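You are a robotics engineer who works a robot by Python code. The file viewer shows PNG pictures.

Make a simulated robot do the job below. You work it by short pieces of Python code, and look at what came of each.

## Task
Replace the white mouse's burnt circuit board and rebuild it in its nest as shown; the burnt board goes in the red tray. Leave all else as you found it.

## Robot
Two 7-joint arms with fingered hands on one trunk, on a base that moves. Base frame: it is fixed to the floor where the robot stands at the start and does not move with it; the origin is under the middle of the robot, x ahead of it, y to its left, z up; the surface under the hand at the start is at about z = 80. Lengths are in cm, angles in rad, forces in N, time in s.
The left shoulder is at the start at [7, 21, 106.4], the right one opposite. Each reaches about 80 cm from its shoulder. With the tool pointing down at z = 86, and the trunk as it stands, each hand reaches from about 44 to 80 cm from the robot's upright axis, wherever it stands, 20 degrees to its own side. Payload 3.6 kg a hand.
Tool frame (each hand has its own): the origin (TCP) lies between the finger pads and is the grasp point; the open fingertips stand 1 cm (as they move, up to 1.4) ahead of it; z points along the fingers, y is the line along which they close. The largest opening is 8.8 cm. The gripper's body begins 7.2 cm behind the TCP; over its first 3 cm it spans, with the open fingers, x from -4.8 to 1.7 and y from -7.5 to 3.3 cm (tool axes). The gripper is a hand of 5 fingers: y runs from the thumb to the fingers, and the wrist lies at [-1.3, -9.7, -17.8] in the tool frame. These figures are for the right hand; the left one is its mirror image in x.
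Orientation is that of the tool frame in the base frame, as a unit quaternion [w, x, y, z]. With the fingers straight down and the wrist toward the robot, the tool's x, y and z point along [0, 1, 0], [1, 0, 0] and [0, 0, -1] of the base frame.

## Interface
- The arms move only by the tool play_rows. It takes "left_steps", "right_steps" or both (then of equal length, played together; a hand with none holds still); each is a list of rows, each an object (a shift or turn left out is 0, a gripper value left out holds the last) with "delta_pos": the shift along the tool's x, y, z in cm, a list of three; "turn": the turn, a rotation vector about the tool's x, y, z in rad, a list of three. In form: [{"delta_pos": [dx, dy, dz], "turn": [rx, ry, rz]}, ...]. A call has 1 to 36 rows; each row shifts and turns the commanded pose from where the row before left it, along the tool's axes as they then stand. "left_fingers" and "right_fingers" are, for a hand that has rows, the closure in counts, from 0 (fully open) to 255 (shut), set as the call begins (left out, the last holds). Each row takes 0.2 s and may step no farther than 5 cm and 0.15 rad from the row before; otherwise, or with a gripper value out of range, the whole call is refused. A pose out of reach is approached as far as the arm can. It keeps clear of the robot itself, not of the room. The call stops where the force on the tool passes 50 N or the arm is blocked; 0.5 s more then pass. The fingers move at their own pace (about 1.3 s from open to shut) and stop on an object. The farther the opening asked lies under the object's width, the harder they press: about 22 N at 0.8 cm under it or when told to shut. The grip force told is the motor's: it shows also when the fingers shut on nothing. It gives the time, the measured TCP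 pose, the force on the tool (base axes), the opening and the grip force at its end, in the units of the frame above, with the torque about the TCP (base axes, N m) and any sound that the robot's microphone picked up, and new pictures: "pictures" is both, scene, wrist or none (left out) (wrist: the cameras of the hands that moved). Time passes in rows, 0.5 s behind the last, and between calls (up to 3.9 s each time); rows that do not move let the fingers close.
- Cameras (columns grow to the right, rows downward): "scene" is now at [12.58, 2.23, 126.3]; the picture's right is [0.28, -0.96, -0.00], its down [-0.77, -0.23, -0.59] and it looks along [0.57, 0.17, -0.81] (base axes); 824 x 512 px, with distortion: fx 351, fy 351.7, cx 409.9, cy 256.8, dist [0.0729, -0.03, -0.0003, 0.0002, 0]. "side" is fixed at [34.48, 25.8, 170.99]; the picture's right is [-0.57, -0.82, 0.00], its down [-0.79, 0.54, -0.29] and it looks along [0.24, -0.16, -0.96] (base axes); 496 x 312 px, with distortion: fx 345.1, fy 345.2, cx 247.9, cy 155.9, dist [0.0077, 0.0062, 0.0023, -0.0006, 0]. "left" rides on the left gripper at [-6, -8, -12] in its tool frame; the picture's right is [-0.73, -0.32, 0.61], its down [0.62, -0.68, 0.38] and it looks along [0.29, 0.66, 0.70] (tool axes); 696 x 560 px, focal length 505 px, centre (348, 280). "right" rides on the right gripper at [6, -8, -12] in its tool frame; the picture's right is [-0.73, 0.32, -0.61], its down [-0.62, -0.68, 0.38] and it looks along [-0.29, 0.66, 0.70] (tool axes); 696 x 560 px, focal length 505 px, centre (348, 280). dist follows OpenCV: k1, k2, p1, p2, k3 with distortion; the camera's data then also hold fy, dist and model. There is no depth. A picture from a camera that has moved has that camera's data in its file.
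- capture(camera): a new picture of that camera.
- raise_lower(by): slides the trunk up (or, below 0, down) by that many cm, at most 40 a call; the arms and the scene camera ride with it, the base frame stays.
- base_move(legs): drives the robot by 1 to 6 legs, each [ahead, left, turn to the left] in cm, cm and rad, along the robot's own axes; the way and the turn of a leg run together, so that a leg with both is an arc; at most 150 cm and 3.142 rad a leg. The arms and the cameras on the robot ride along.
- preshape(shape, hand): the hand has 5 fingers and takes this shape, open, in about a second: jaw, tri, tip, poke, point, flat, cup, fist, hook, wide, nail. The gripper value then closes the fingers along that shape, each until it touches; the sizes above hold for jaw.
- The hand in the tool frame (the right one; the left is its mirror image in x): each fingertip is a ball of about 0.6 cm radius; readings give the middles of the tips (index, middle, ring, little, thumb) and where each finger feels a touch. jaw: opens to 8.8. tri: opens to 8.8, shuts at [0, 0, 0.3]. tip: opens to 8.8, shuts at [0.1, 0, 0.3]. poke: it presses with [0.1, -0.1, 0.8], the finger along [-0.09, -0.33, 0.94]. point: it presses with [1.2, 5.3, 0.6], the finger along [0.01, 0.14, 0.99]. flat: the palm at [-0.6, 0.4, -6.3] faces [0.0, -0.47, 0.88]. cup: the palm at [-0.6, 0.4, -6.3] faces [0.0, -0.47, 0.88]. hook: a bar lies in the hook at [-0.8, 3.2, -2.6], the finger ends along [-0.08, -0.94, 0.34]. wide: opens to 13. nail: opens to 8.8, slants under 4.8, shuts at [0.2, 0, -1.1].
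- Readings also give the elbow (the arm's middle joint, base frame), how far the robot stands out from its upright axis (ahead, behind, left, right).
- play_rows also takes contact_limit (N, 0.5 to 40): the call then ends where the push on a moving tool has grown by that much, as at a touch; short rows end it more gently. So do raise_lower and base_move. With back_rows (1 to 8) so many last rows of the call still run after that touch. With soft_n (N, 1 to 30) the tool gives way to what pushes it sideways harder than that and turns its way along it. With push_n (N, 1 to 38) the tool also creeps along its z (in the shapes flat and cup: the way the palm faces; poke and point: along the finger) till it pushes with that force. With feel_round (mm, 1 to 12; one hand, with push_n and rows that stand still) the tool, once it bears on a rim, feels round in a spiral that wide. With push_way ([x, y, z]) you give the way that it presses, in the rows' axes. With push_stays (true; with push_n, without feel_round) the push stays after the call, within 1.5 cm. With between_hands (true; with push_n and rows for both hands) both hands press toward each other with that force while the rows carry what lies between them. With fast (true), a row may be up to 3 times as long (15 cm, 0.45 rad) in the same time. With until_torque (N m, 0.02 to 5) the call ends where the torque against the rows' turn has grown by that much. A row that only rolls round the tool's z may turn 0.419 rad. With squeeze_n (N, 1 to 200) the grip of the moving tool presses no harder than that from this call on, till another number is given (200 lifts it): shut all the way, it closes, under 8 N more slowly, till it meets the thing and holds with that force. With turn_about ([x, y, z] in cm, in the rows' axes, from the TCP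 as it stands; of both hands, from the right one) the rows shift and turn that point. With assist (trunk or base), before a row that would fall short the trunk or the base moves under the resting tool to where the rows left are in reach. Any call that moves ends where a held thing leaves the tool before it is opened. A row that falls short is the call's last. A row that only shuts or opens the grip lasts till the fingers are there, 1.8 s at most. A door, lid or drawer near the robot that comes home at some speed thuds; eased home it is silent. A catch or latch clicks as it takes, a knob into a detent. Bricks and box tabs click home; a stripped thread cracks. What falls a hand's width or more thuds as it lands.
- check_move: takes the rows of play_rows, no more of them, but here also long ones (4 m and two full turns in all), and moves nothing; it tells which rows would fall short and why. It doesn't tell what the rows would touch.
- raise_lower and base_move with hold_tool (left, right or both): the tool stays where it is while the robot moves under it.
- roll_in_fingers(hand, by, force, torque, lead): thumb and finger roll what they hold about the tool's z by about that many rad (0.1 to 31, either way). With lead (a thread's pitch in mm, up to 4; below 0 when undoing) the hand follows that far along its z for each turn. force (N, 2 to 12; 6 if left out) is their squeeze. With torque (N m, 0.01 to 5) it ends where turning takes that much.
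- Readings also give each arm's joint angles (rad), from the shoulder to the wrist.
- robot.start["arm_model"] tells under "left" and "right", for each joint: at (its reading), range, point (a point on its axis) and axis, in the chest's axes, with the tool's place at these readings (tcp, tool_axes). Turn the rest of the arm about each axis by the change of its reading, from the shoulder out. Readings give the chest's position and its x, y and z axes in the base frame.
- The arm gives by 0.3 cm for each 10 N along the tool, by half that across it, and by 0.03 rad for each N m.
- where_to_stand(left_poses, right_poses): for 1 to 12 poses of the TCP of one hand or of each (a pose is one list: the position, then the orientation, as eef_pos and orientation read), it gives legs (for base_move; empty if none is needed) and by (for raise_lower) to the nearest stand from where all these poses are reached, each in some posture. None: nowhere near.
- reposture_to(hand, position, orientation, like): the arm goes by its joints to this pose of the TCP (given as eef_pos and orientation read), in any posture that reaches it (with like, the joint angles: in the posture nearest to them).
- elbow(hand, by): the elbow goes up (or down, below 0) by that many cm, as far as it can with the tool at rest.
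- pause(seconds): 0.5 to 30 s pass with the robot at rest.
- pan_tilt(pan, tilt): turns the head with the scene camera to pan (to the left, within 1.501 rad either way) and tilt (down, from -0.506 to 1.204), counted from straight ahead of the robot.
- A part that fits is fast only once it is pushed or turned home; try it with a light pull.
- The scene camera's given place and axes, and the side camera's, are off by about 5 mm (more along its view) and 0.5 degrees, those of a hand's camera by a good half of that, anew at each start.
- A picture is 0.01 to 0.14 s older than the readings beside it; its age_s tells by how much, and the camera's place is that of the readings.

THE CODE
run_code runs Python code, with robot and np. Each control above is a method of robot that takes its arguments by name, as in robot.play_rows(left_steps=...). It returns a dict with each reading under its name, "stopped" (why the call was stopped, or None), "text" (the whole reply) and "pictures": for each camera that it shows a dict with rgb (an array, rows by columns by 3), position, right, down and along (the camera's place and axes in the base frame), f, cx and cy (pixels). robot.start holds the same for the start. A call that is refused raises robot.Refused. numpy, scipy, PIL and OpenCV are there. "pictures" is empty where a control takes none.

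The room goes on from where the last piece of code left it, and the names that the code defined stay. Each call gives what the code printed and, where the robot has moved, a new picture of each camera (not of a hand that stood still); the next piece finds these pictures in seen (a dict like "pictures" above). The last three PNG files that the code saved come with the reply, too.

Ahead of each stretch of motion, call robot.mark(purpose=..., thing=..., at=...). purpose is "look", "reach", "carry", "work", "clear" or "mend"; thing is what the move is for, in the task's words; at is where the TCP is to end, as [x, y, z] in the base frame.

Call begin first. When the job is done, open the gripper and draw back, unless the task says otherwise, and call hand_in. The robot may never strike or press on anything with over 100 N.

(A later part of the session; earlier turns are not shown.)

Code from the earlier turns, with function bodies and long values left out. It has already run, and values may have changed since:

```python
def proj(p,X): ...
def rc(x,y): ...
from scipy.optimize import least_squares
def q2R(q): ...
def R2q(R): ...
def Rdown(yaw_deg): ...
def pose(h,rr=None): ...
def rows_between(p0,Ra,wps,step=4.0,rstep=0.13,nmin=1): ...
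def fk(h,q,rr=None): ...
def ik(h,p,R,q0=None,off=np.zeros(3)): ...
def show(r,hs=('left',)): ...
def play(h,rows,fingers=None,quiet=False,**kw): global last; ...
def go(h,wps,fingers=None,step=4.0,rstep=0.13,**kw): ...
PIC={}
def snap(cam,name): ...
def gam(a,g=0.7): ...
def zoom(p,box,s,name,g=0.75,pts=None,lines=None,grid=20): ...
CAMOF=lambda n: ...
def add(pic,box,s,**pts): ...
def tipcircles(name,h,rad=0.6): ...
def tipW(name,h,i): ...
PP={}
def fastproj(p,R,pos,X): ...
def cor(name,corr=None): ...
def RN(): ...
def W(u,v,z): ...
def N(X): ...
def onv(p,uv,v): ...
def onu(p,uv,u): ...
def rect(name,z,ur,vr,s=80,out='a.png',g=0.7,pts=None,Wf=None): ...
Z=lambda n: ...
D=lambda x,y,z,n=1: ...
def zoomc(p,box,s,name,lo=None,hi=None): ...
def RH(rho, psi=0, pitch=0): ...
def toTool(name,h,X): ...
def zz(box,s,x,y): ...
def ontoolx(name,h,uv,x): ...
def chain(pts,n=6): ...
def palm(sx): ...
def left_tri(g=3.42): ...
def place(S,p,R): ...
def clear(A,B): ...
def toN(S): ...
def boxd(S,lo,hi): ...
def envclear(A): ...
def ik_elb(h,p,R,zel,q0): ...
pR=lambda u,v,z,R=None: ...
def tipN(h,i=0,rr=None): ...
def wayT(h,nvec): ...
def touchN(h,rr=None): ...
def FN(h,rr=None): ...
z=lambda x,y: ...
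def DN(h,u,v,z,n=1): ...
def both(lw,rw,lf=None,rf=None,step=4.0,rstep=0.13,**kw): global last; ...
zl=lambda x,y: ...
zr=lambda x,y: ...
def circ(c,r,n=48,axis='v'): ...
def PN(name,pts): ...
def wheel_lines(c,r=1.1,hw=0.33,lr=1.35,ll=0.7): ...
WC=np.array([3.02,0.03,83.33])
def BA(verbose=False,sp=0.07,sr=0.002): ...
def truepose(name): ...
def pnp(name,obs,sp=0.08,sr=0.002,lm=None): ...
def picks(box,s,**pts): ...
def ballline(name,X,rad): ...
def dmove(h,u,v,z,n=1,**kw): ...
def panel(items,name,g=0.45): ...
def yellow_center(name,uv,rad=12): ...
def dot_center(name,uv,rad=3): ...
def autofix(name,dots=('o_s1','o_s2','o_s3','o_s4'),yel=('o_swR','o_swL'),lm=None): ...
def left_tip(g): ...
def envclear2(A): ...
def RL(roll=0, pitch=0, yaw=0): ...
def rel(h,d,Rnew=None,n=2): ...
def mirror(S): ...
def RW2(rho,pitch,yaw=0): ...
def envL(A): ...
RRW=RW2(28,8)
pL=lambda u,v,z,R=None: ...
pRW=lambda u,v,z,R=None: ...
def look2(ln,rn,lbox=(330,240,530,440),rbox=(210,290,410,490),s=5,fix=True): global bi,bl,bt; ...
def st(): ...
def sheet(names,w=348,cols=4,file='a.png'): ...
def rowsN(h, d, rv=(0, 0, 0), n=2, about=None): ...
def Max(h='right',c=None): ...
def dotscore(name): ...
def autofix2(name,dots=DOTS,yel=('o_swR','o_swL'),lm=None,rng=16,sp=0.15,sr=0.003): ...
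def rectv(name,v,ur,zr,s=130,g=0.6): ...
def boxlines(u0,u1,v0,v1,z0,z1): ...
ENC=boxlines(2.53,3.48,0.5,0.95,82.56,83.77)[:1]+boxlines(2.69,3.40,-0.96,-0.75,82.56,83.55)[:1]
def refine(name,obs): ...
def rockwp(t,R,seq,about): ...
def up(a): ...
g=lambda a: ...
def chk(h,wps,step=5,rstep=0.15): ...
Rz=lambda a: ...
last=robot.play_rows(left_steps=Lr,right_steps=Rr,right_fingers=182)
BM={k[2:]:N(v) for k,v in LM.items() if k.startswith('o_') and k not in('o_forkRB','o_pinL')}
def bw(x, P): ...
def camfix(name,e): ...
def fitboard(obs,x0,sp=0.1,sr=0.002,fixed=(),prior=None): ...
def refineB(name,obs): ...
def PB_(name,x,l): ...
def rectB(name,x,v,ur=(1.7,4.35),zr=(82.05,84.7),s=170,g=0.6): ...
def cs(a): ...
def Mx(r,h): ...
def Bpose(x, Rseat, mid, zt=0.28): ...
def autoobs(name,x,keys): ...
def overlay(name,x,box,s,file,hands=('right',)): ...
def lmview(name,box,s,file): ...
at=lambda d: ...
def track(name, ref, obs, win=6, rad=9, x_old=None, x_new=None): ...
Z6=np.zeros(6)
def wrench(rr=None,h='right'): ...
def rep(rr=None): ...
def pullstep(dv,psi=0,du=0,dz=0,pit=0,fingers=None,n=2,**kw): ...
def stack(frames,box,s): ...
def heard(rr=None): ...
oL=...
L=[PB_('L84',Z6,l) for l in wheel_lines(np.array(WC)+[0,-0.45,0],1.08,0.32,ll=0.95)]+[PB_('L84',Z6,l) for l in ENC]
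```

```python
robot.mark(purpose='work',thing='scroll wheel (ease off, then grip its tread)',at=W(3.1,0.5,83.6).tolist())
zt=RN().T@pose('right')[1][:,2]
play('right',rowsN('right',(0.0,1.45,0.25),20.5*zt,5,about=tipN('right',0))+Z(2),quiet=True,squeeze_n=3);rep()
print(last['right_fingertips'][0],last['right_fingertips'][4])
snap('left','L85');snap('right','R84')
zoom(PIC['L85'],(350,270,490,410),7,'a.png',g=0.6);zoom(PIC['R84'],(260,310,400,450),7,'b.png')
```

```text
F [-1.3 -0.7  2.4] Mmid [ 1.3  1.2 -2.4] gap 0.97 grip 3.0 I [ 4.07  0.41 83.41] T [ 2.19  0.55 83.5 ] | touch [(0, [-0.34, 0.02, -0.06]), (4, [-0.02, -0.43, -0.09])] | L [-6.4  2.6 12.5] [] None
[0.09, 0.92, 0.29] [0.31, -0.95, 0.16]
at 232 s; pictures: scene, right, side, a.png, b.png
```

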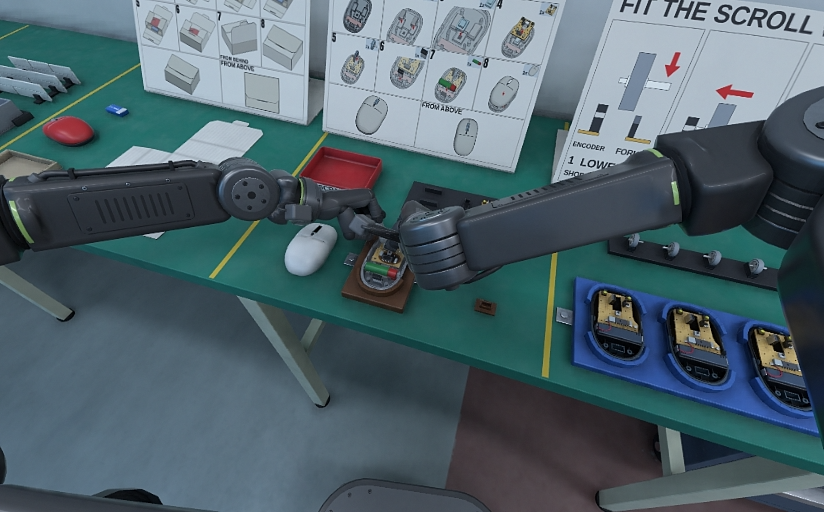

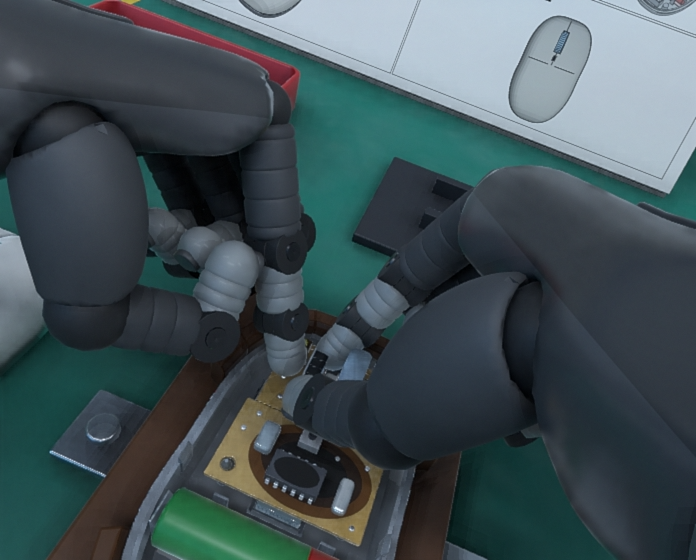

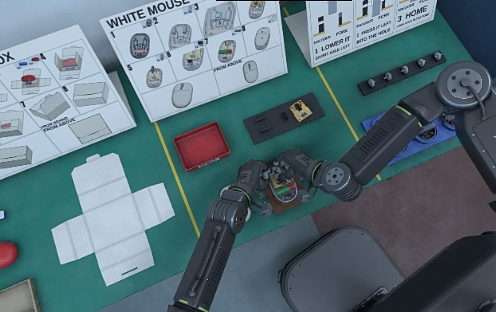

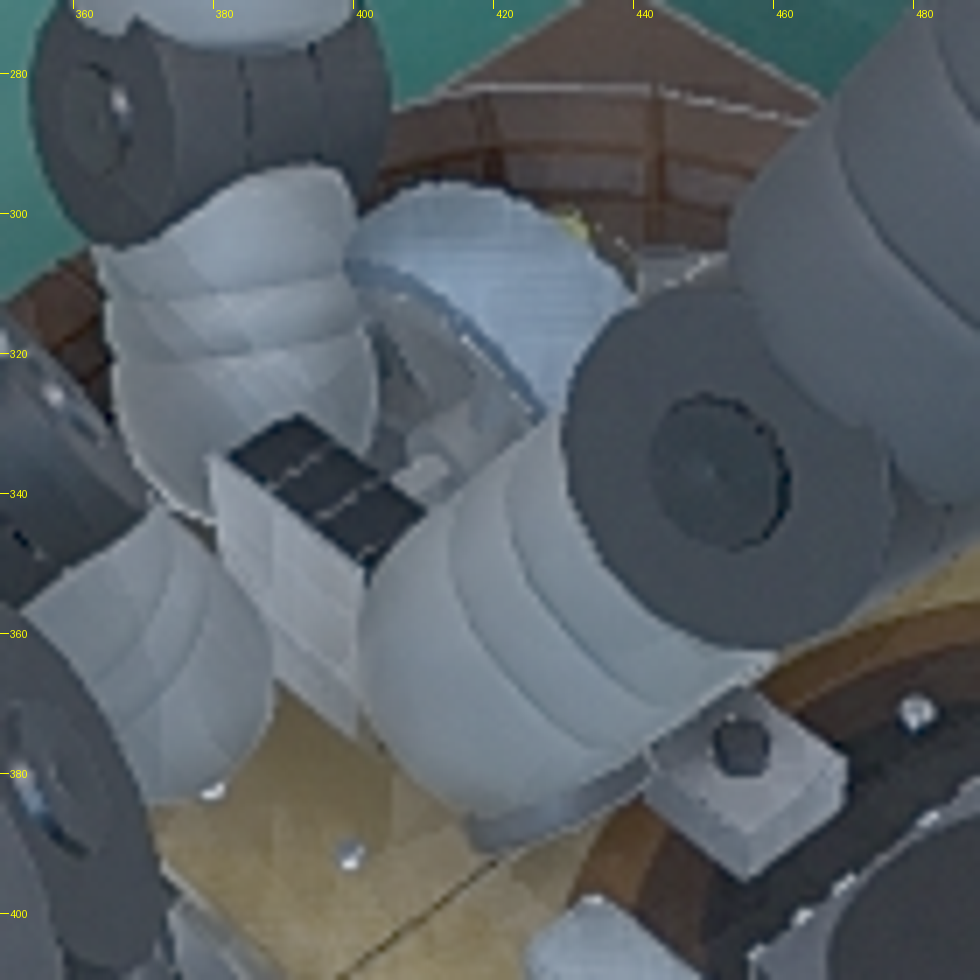

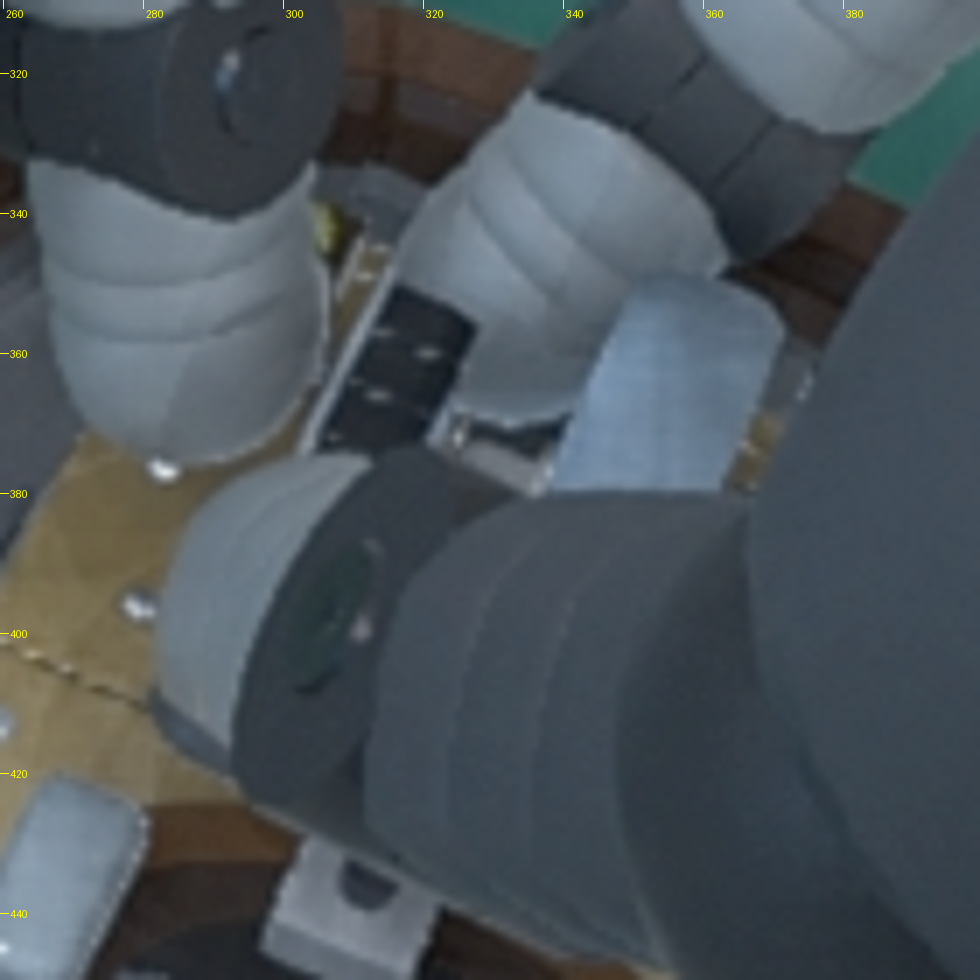

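```python
robot.mark(purpose='reach',thing='scroll wheel',at=W(3.05,-0.5,83.8).tolist())
t,R=pose('right')
go('right',[(t+RN()@np.array([0,0.05,0.3]),R,2),(W(3.08,0.1,83.85),RW2(28,3),2),(W(3.05,-0.48,83.82),RRW,2)],fingers=166,squeeze_n=8,quiet=True);rep()
snap('left','L86');snap('right','R85')
zoom(PIC['L86'],(350,270,490,410),7,'a.png',g=0.6);zoom(PIC['R85'],(250,300,410,460),6,'b.png')
```

```text
F [-0.8  0.5 -0.1] Mmid [-0.9  3.7 -2.1] gap 3.36 grip 0.0 I [ 5.3  -0.22 83.1 ] T [ 0.87 -0.3  83.85] | touch [] | L [-5.1  0.3 13.1] [] None
at 235 s; pictures: scene, right, side, a.png, b.png
```

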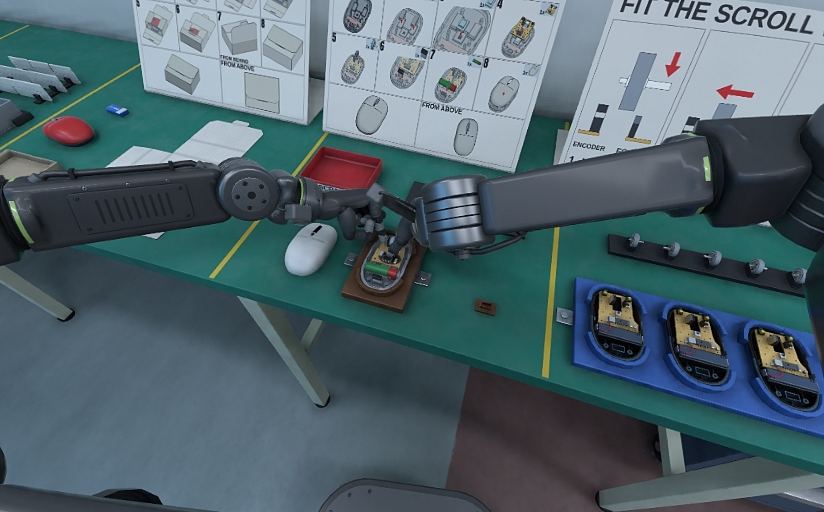

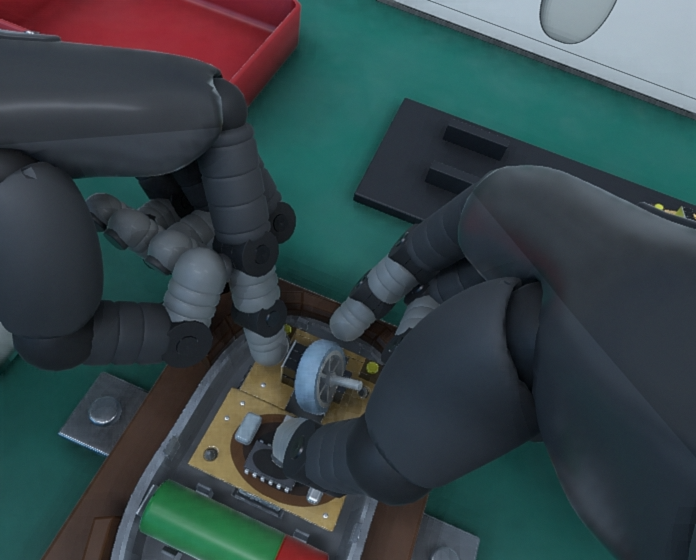

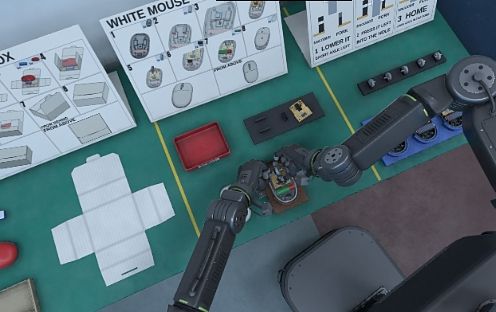

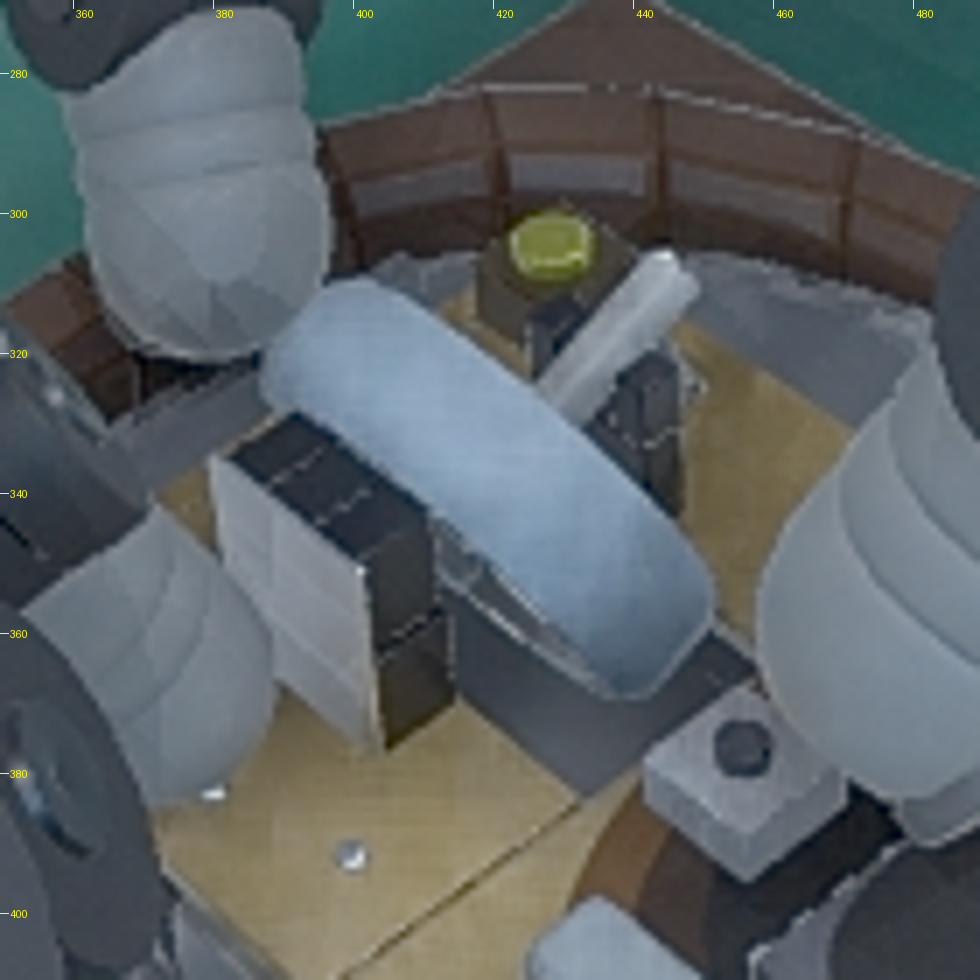

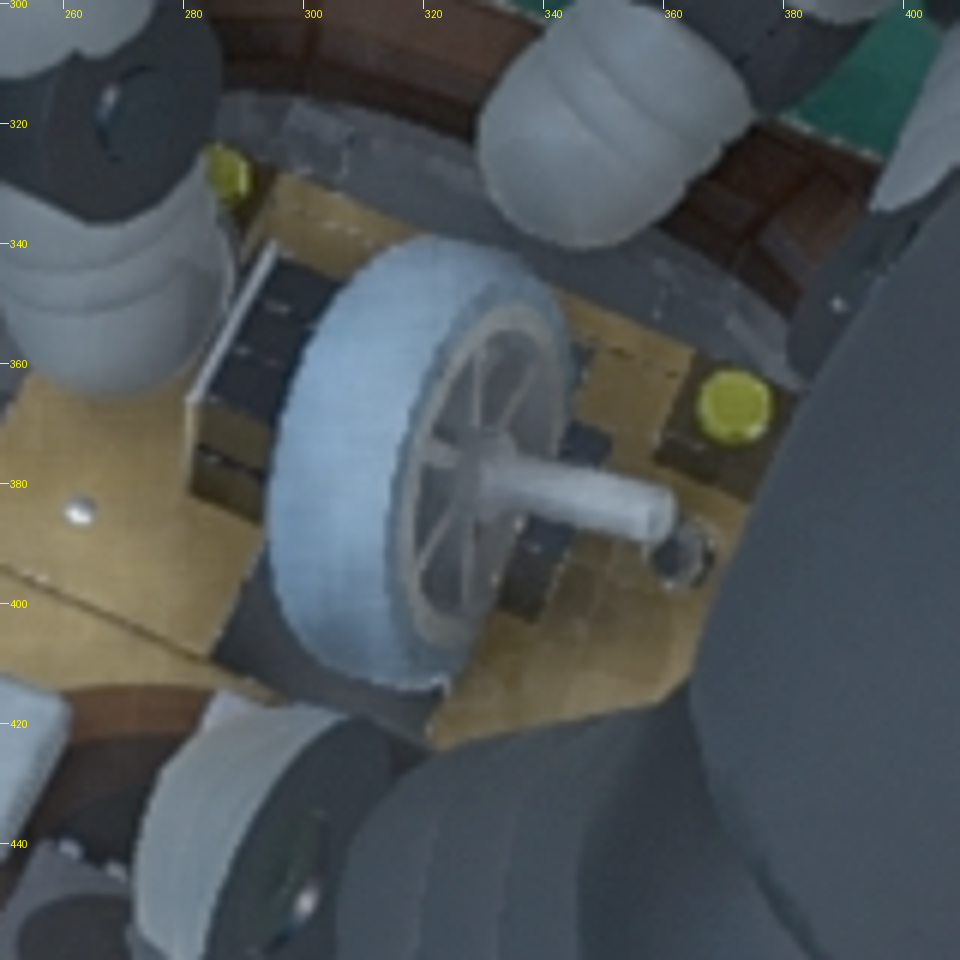

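```python
oL=refineB('L86',picks((350,270),7,l1=(351,856),dpi=(743,747),swR=(552,243)))
oL['l2']=PB_('L86',Z6,[BM['l2']])[0]+(oL['l1']-PB_('L86',Z6,[BM['l1']])[0])
def seatfix(name,seed,keys):
    d=np.mean([seed[k]-PB_(name,Z6,[BM[k]])[0] for k in seed],0)
    o=refineB(name,{k:PB_(name,Z6,[BM[k]])[0]+d for k in keys});o.update(seed)
    return pnp(name,{'o_'+k:v for k,v in o.items()},sp=0.2,sr=0.004)
print(seatfix('L86',refineB('L86',picks((350,270),7,l1=(351,856),dpi=(743,747),swR=(552,243))),['l2','l3','s3']))
print(seatfix('R85',refineB('R85',picks((250,300),6,l1=(80,511),swR=(733,405))),['l2','l3','s3']))
def wheelpts(c,ax,r,off,n=40):
    ax=np.array(ax)/np.linalg.norm(ax);a=np.cross(ax,[0,0,1.]);a/=np.linalg.norm(a);b=np.cross(a,ax)
    return np.array([np.array(c)+off*ax+r*(np.cos(w)*a+np.sin(w)*b) for w in np.linspace(0,2*np.pi,n)])
def wlines(c,ax):
    ax=np.array(ax)/np.linalg.norm(ax);c=np.array(c)
    return [wheelpts(c,ax,1.08,0.0),wheelpts(c,ax,0.86,-0.32),np.array([c+0.9*ax,c-1.36*ax]),wheelpts(c,ax,0.14,-1.36),wheelpts(c,ax,0.86,0.32)]
PW=lambda name,l:proj(cor(name),[W(*p) for p in l])
def triN(obs):
    f=lambda x:np.concatenate([PW(n,[x])[0]-uv for n,uv in obs.items()])
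    s=least_squares(f,np.array([3,0,83.3]));return s.x,s.fun.round(1)
E,res=triN({'L86':zz((350,270),7,674,268),'R85':zz((250,300),6,660,513)});print('axle end',E.round(2),res)
ringR=[zz((250,300),6,*p) for p in [(510,307),(545,335),(558,390),(450,645),(415,620),(400,540),(415,440),(460,345)]]
def fw(x):
    ax=np.array([x[3],1,x[4]]);ax/=np.linalg.norm(ax);c=x[:3];r=[]
    r+=list((c-1.36*ax-E)/0.02)
    ring=PW('R85',wheelpts(c,ax,x[5],-0.32,400))
    r+=[np.min(np.linalg.norm(ring-p,axis=1))/0.5 for p in ringR]
    r+=list((PW('R85',[c-0.36*ax])[0]-zz((250,300),6,490,476))/1.0)
    r+=[(x[5]-0.87)/0.03]
    return np.array(r)
s=least_squares(fw,np.array([3.02,-0.25,83.2,0,-0.35,0.87]));xw=s.x;print(xw.round(2),'tilt',np.degrees(np.arctan(xw[4])).round(1),'yaw',np.degrees(np.arctan(xw[3])).round(1),s.fun.round(1))
axw=np.array([xw[3],1,xw[4]]);axw/=np.linalg.norm(axw)
for n,box,sc,f in(('L86',(350,270,490,410),7,'a.png'),('R85',(250,300,410,460),6,'b.png')):
    zoom(PIC[n],box,sc,f,g=0.6,lines=[PW(n,l) for l in wlines(xw[:3],axw)]+[PW(n,l) for l in ENC])
tp=truepose('R85');print('true TCP',N(tp[0]).round(2),'tips',[N(tp[0]+tp[1]@np.array(last['right_fingertips'][i])).round(2) for i in(0,4)],'reading',N(pose('right')[0]).round(2))
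```

```text
{'o_l2': [-0.1, -0.1], 'o_l3': [-0.3, -0.3], 'o_s3': [-0.1, -0.0], 'o_l1': [0.7, 0.6], 'o_dpi': [0.7, 1.2], 'o_swR': [-0.4, -0.5]}
{'o_l2': [-0.0, 0.0], 'o_l3': [-0.1, -0.0], 'o_s3': [-0.2, -0.1], 'o_l1': [0.2, 0.9], 'o_swR': [0.1, -0.4]}
axle end [ 3.04 -1.36 83.69] [ 0.1  0.   0.  -0.1]
[ 3.04 -0.16 83.11  0.   -0.47  0.86] tilt -25.3 yaw 0.2 [-0.2 -1.8 -0.1  0.3  0.1  0.2  0.3  0.1  0.2  0.3  0.8 -0.   0.1 -0.2]
true TCP [ 3.04 -0.51 83.75] tips [array([ 5.23, -0.36, 83.13]), array([ 0.8 , -0.46, 83.88])] reading [ 3.11 -0.36 83.72]
at 235 s; pictures: a.png, b.png
```

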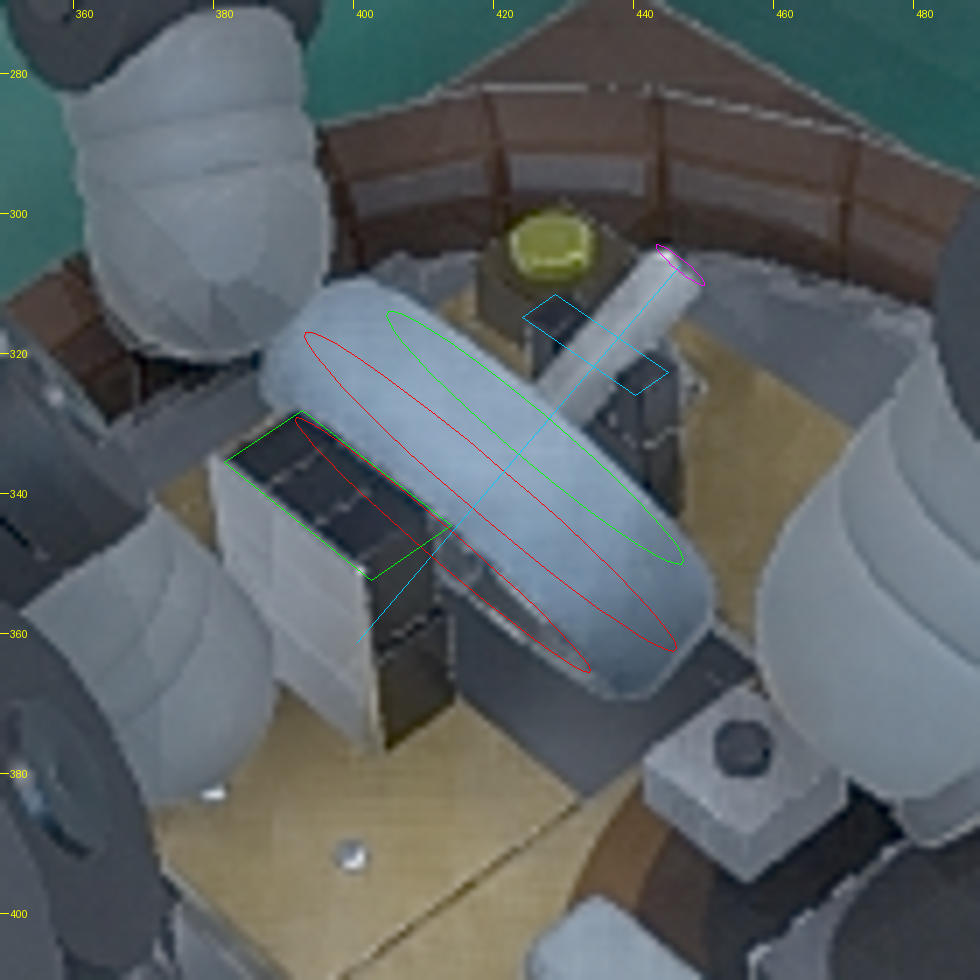

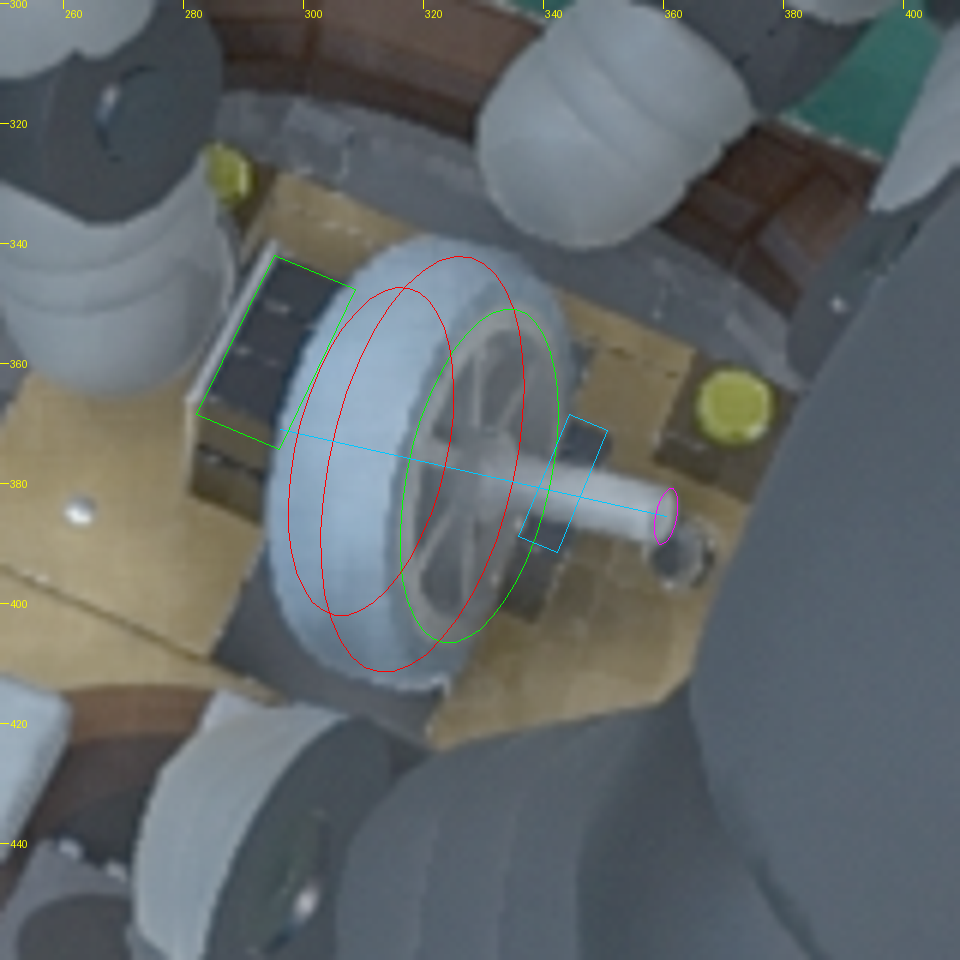

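```python
RP=RW2(23,8,-6.5)
mid=np.array([3.05,-0.05,83.42])
tgt=W(*mid)-RP@np.array([0.045,0.05,0.29])
t,R=pose('right');d=tgt-tp[0]
print(chk('right',[(t+d,RP)]))
robot.mark(purpose='reach',thing='scroll wheel',at=tgt.tolist())
go('right',[(t+d,RP,3)],quiet=True);rep()
snap('left','L87');snap('right','R86')
print(seatfix('R86',refineB('R86',{k:PB_('R86',Z6,[BM[k]])[0] for k in['swR']}),['l1','l2','l3','s3']))
tp=truepose('R86');print('true TCP',N(tp[0]).round(2),'want',N(tgt).round(2))
for n,box,sc,f in(('L87',(350,270,490,410),7,'a.png'),('R86',(250,300,410,460),6,'b.png')):
    if n=='L87': PP[n]=PP['L86']
    zoom(PIC[n],box,sc,f,g=0.6,lines=[PW(n,l) for l in wlines(xw[:3],axw)]+[PW(n,l) for l in ENC],pts=PB_(n,Z6,list(BM.values())))
```

```text
(1, 'every row is in reach\nright fingertips at the last pose, as now bent (base frame): [[49.6, 6.6, 83.1], [47.0, 5.0, 87.1], [46.3, 3.6, 87.3], [45.9, 2.6, 87.4], [45.4, 7.9, 83.8]]')
F [-0.2  0.3  0.5] Mmid [-0.1 -0.   2. ] gap 3.3 grip 0.0 I [ 5.15 -0.23 83.15] T [ 0.77  0.24 83.92] | touch [] | L [-6.9  0.7 13.1] [] None
{'o_l1': [0.0, -0.0], 'o_l2': [0.0, -0.0], 'o_l3': [0.0, -0.0], 'o_s3': [0.0, -0.0], 'o_swR': [0.0, -0.0]}
true TCP [ 3.04 -0.03 83.68] want [ 3.02 -0.2  83.67]
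at 243 s; pictures: scene, right, side, a.png, b.png
```

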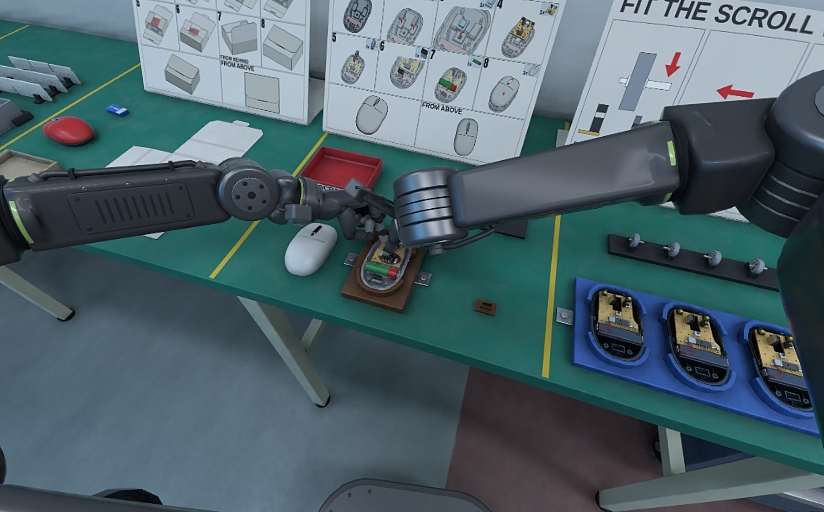

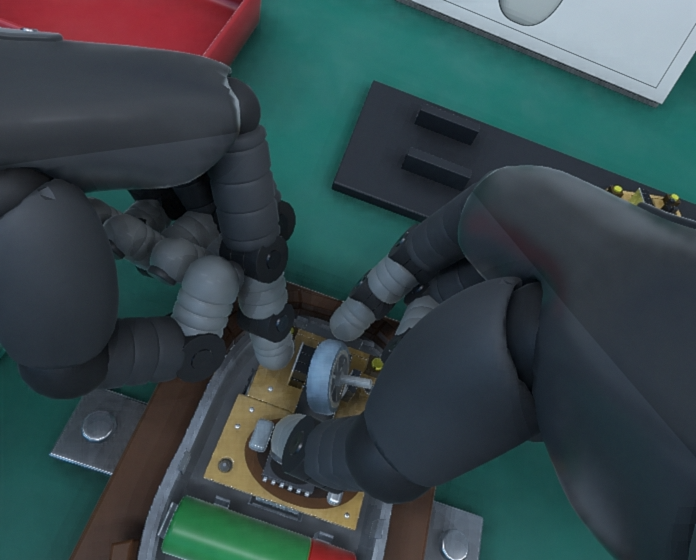

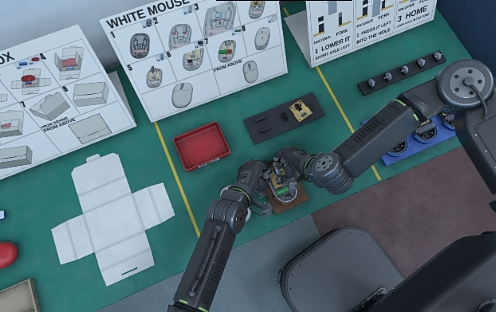

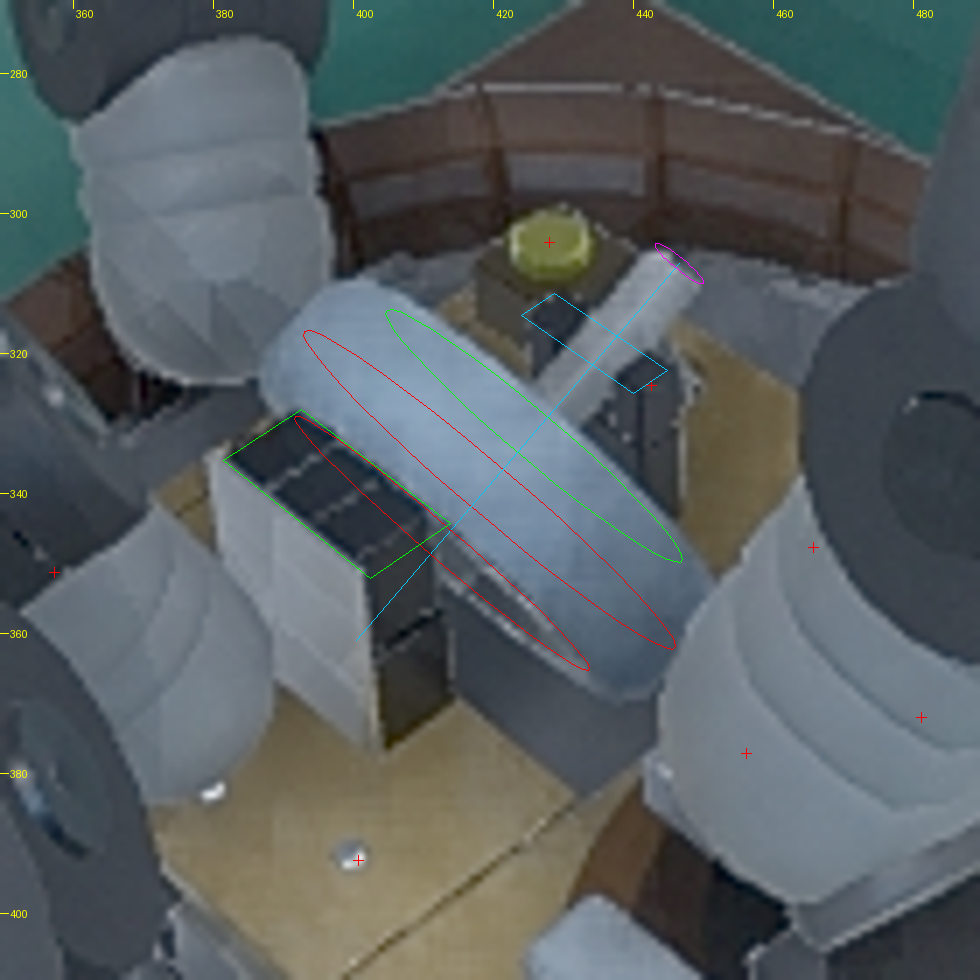

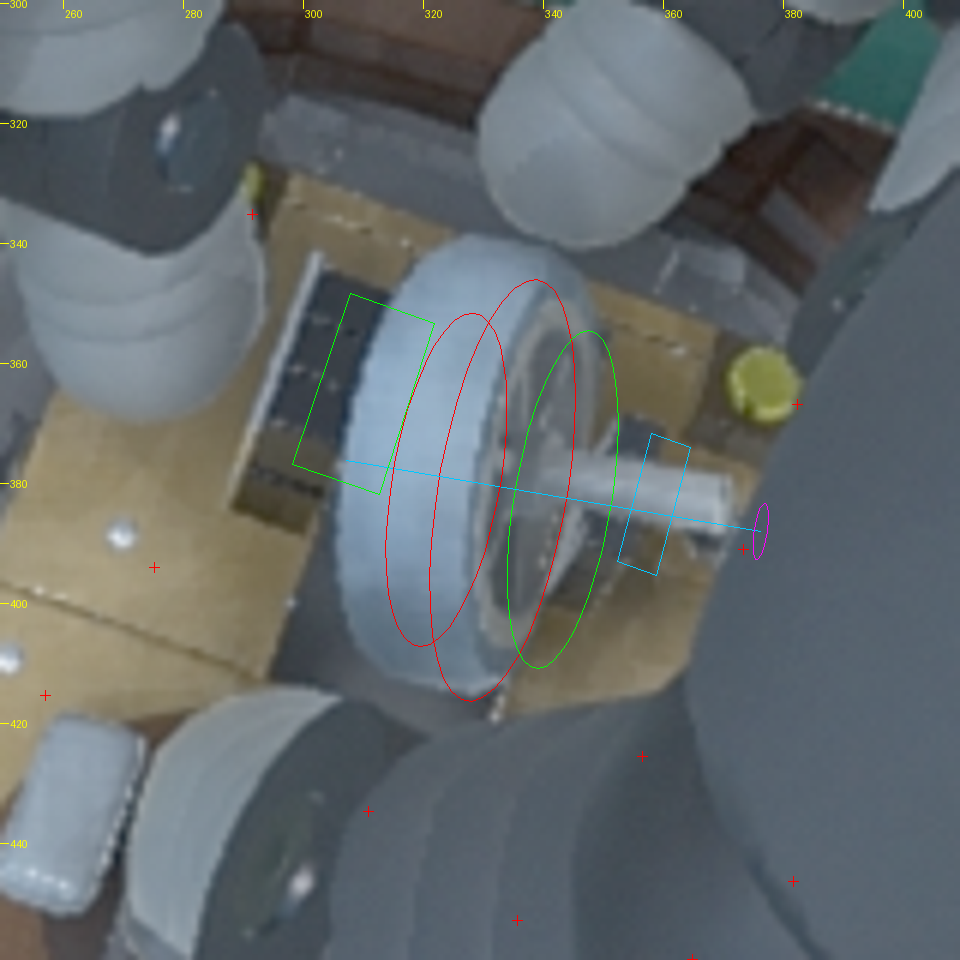

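```python
PP.pop('R86',None)
print(seatfix('R86',refineB('R86',picks((250,300),6,l1=(121,535),l2=(8,658),swR=(763,385))),['l3','s3']))
tp=truepose('R86');print('true TCP',N(tp[0]).round(2),'want',N(tgt).round(2))
d=N(tgt)-N(tp[0]);print(d.round(2))
if np.abs(d).max()<0.3:
    play('right',DN('right',*d,1)+Z(4),255,squeeze_n=8,quiet=True);rep();print(last['right_fingertips'][0],last['right_fingertips'][4])
    snap('left','L88');snap('right','R87')
    zoom(PIC['L88'],(350,270,490,410),7,'a.png',g=0.6);zoom(PIC['R87'],(250,300,410,460),6,'b.png')
```

```text
{'o_l3': [-0.2, -0.2], 'o_s3': [-0.3, -0.1], 'o_l1': [-0.1, 0.6], 'o_l2': [0.6, 1.0], 'o_swR': [0.4, -1.3]}
true TCP [ 2.98 -0.24 83.63] want [ 3.02 -0.2  83.67]
[0.04 0.04 0.04]
F [1.4 0.3 0.9] Mmid [-1.1  0.3 -2.8] gap 1.86 grip 6.3 I [ 4.69 -0.02 83.17] T [ 1.74  0.45 83.81] | touch [(0, [-0.36, 0.03, -0.25]), (4, [0.39, -0.09, -0.22])] | L [-6.4  0.3 13.3] [] None
[-0.03, 1.64, 0.31] [0.17, -1.4, 0.15]
at 249 s; pictures: scene, right, side, a.png, b.png
```

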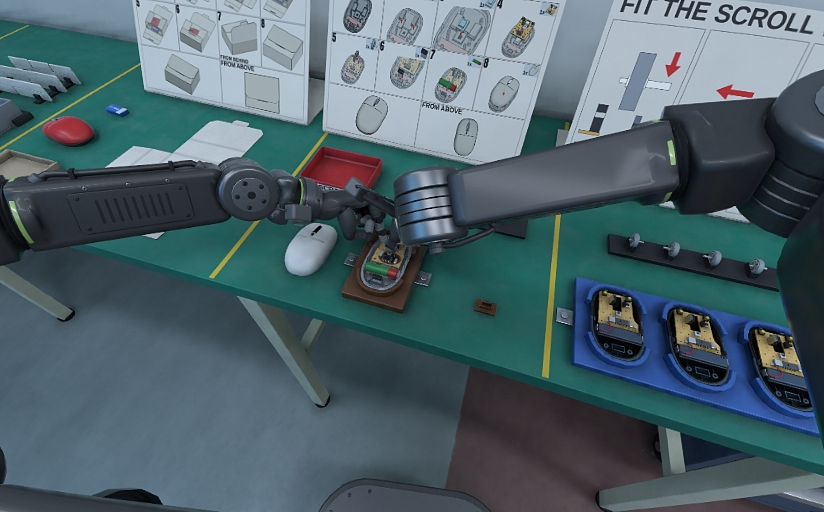

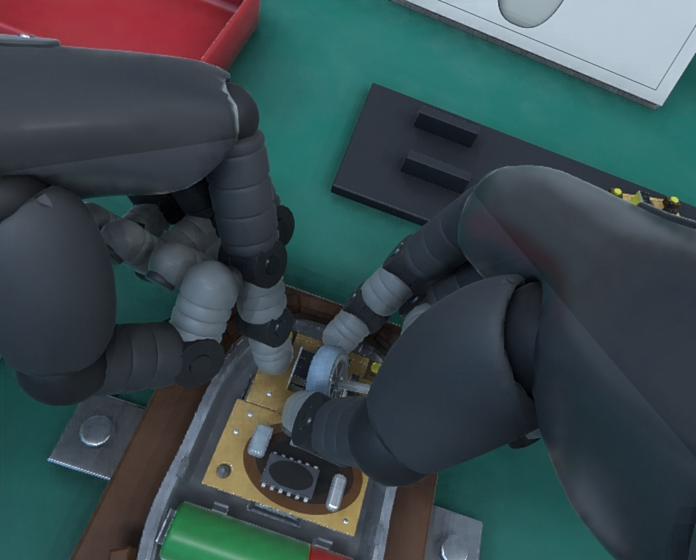

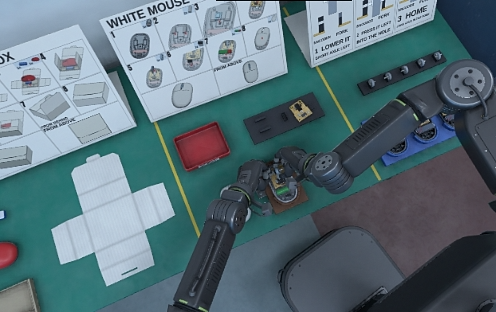

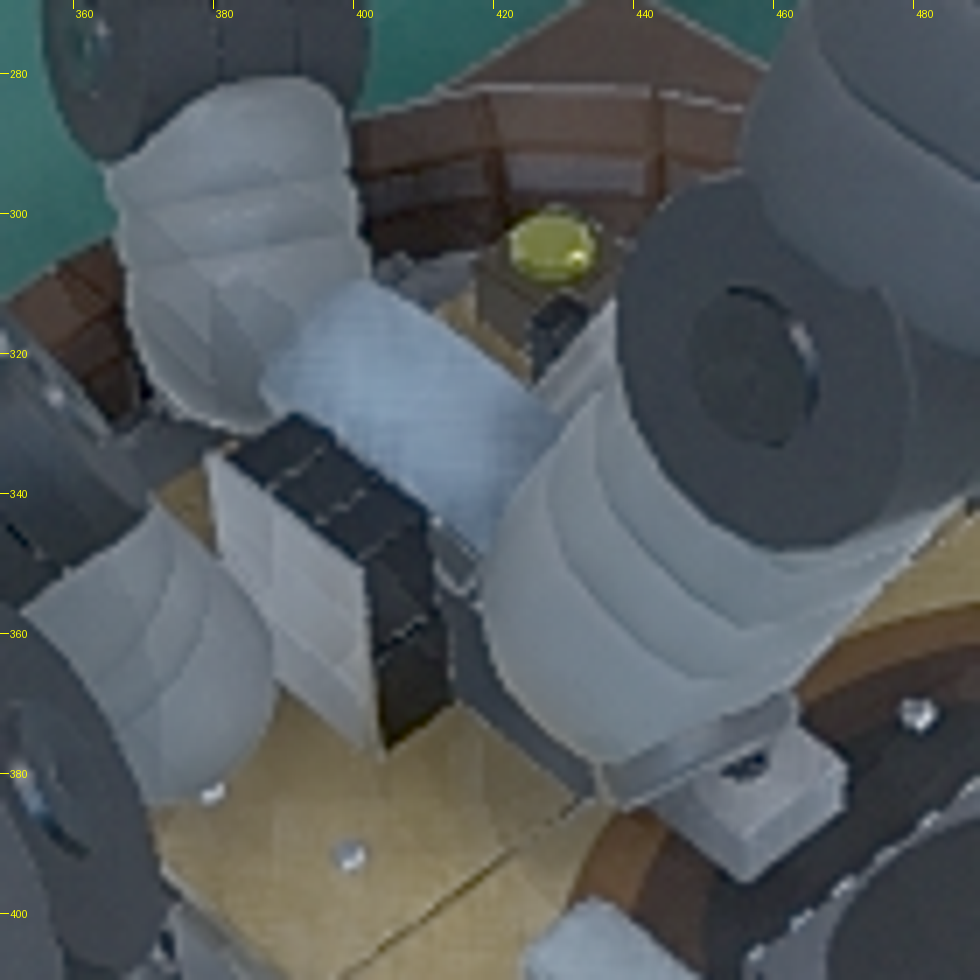

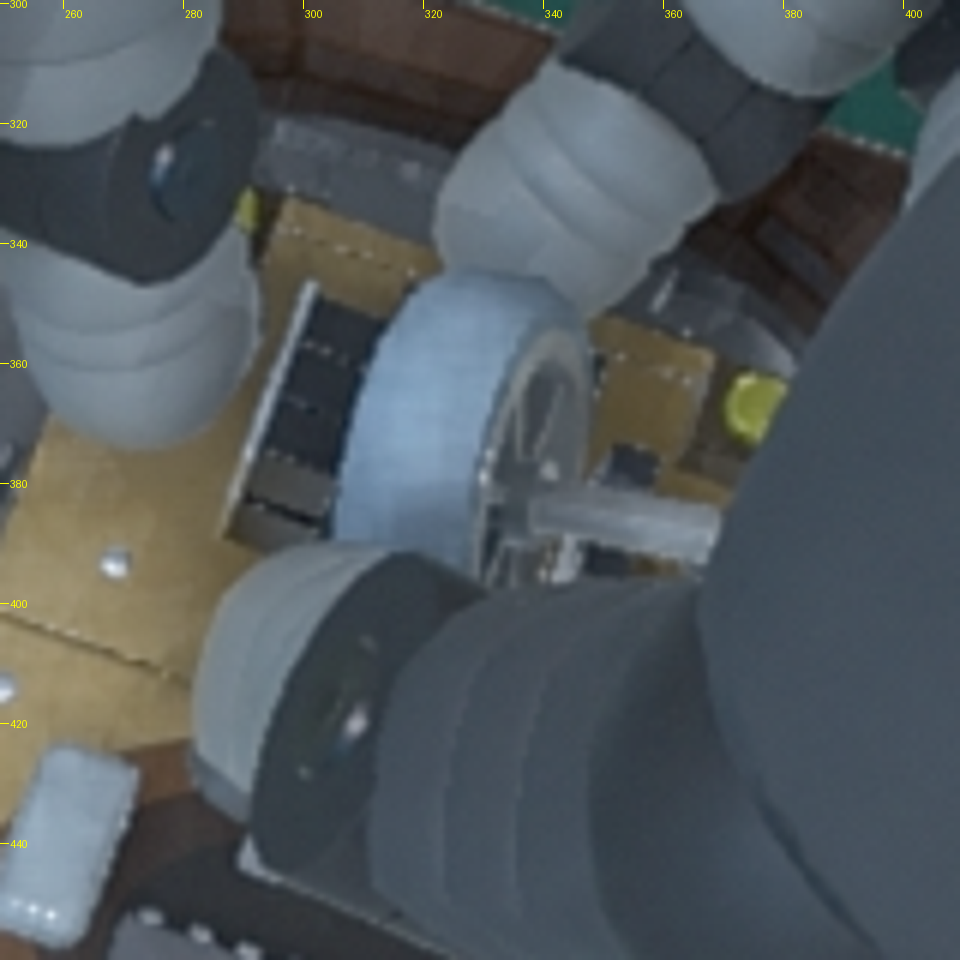

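```python
t,R=pose('right')
mid_r=(tipN('right',0)+tipN('right',4))/2       # reading
cW=mid_r-np.array([0.0,0.16,0.33])                # wheel centre in reading coordinates
seq=[((0,-0.10,0.15),(12,0,0),2),((0,-0.2,0.36),(25,0,0),2),((0,-0.2,1.0),(25,0,0),2)]
rows=rockwp(t,R,seq,cW)+Z(2)
print(robot.check_move(right_steps=rows)['text'][:200])
robot.mark(purpose='carry',thing='scroll wheel',at=(t+[0,0,2.5]).tolist())
play('right',rows,contact_limit=5,quiet=True);rep()
snap('left','L89');snap('right','R88')
zoom(PIC['L89'],(350,250,510,410),6,'a.png',g=0.6);zoom(PIC['R88'],(240,300,400,460),6,'b.png')
```

```text
every row is in reach
right fingertips at the last pose, as now bent (base frame): [[49.0, 6.6, 84.2], [46.7, 2.9, 87.3], [46.0, 1.6, 86.7], [45.7, 0.7, 86.4], [46.2, 7.3, 84.9]]
F [-0.1 -0.5  0.2] Mmid [-0.4  1.   3. ] gap 1.99 grip 8.9 I [ 4.49 -0.24 84.05] T [ 1.67 -0.09 84.82] | touch [(0, [-0.41, -0.06, 0.09]), (4, [0.41, -0.06, -0.27])] | L [-6.1  0.7 12.9] [] None
at 251 s; pictures: scene, right, side, a.png, b.png
```

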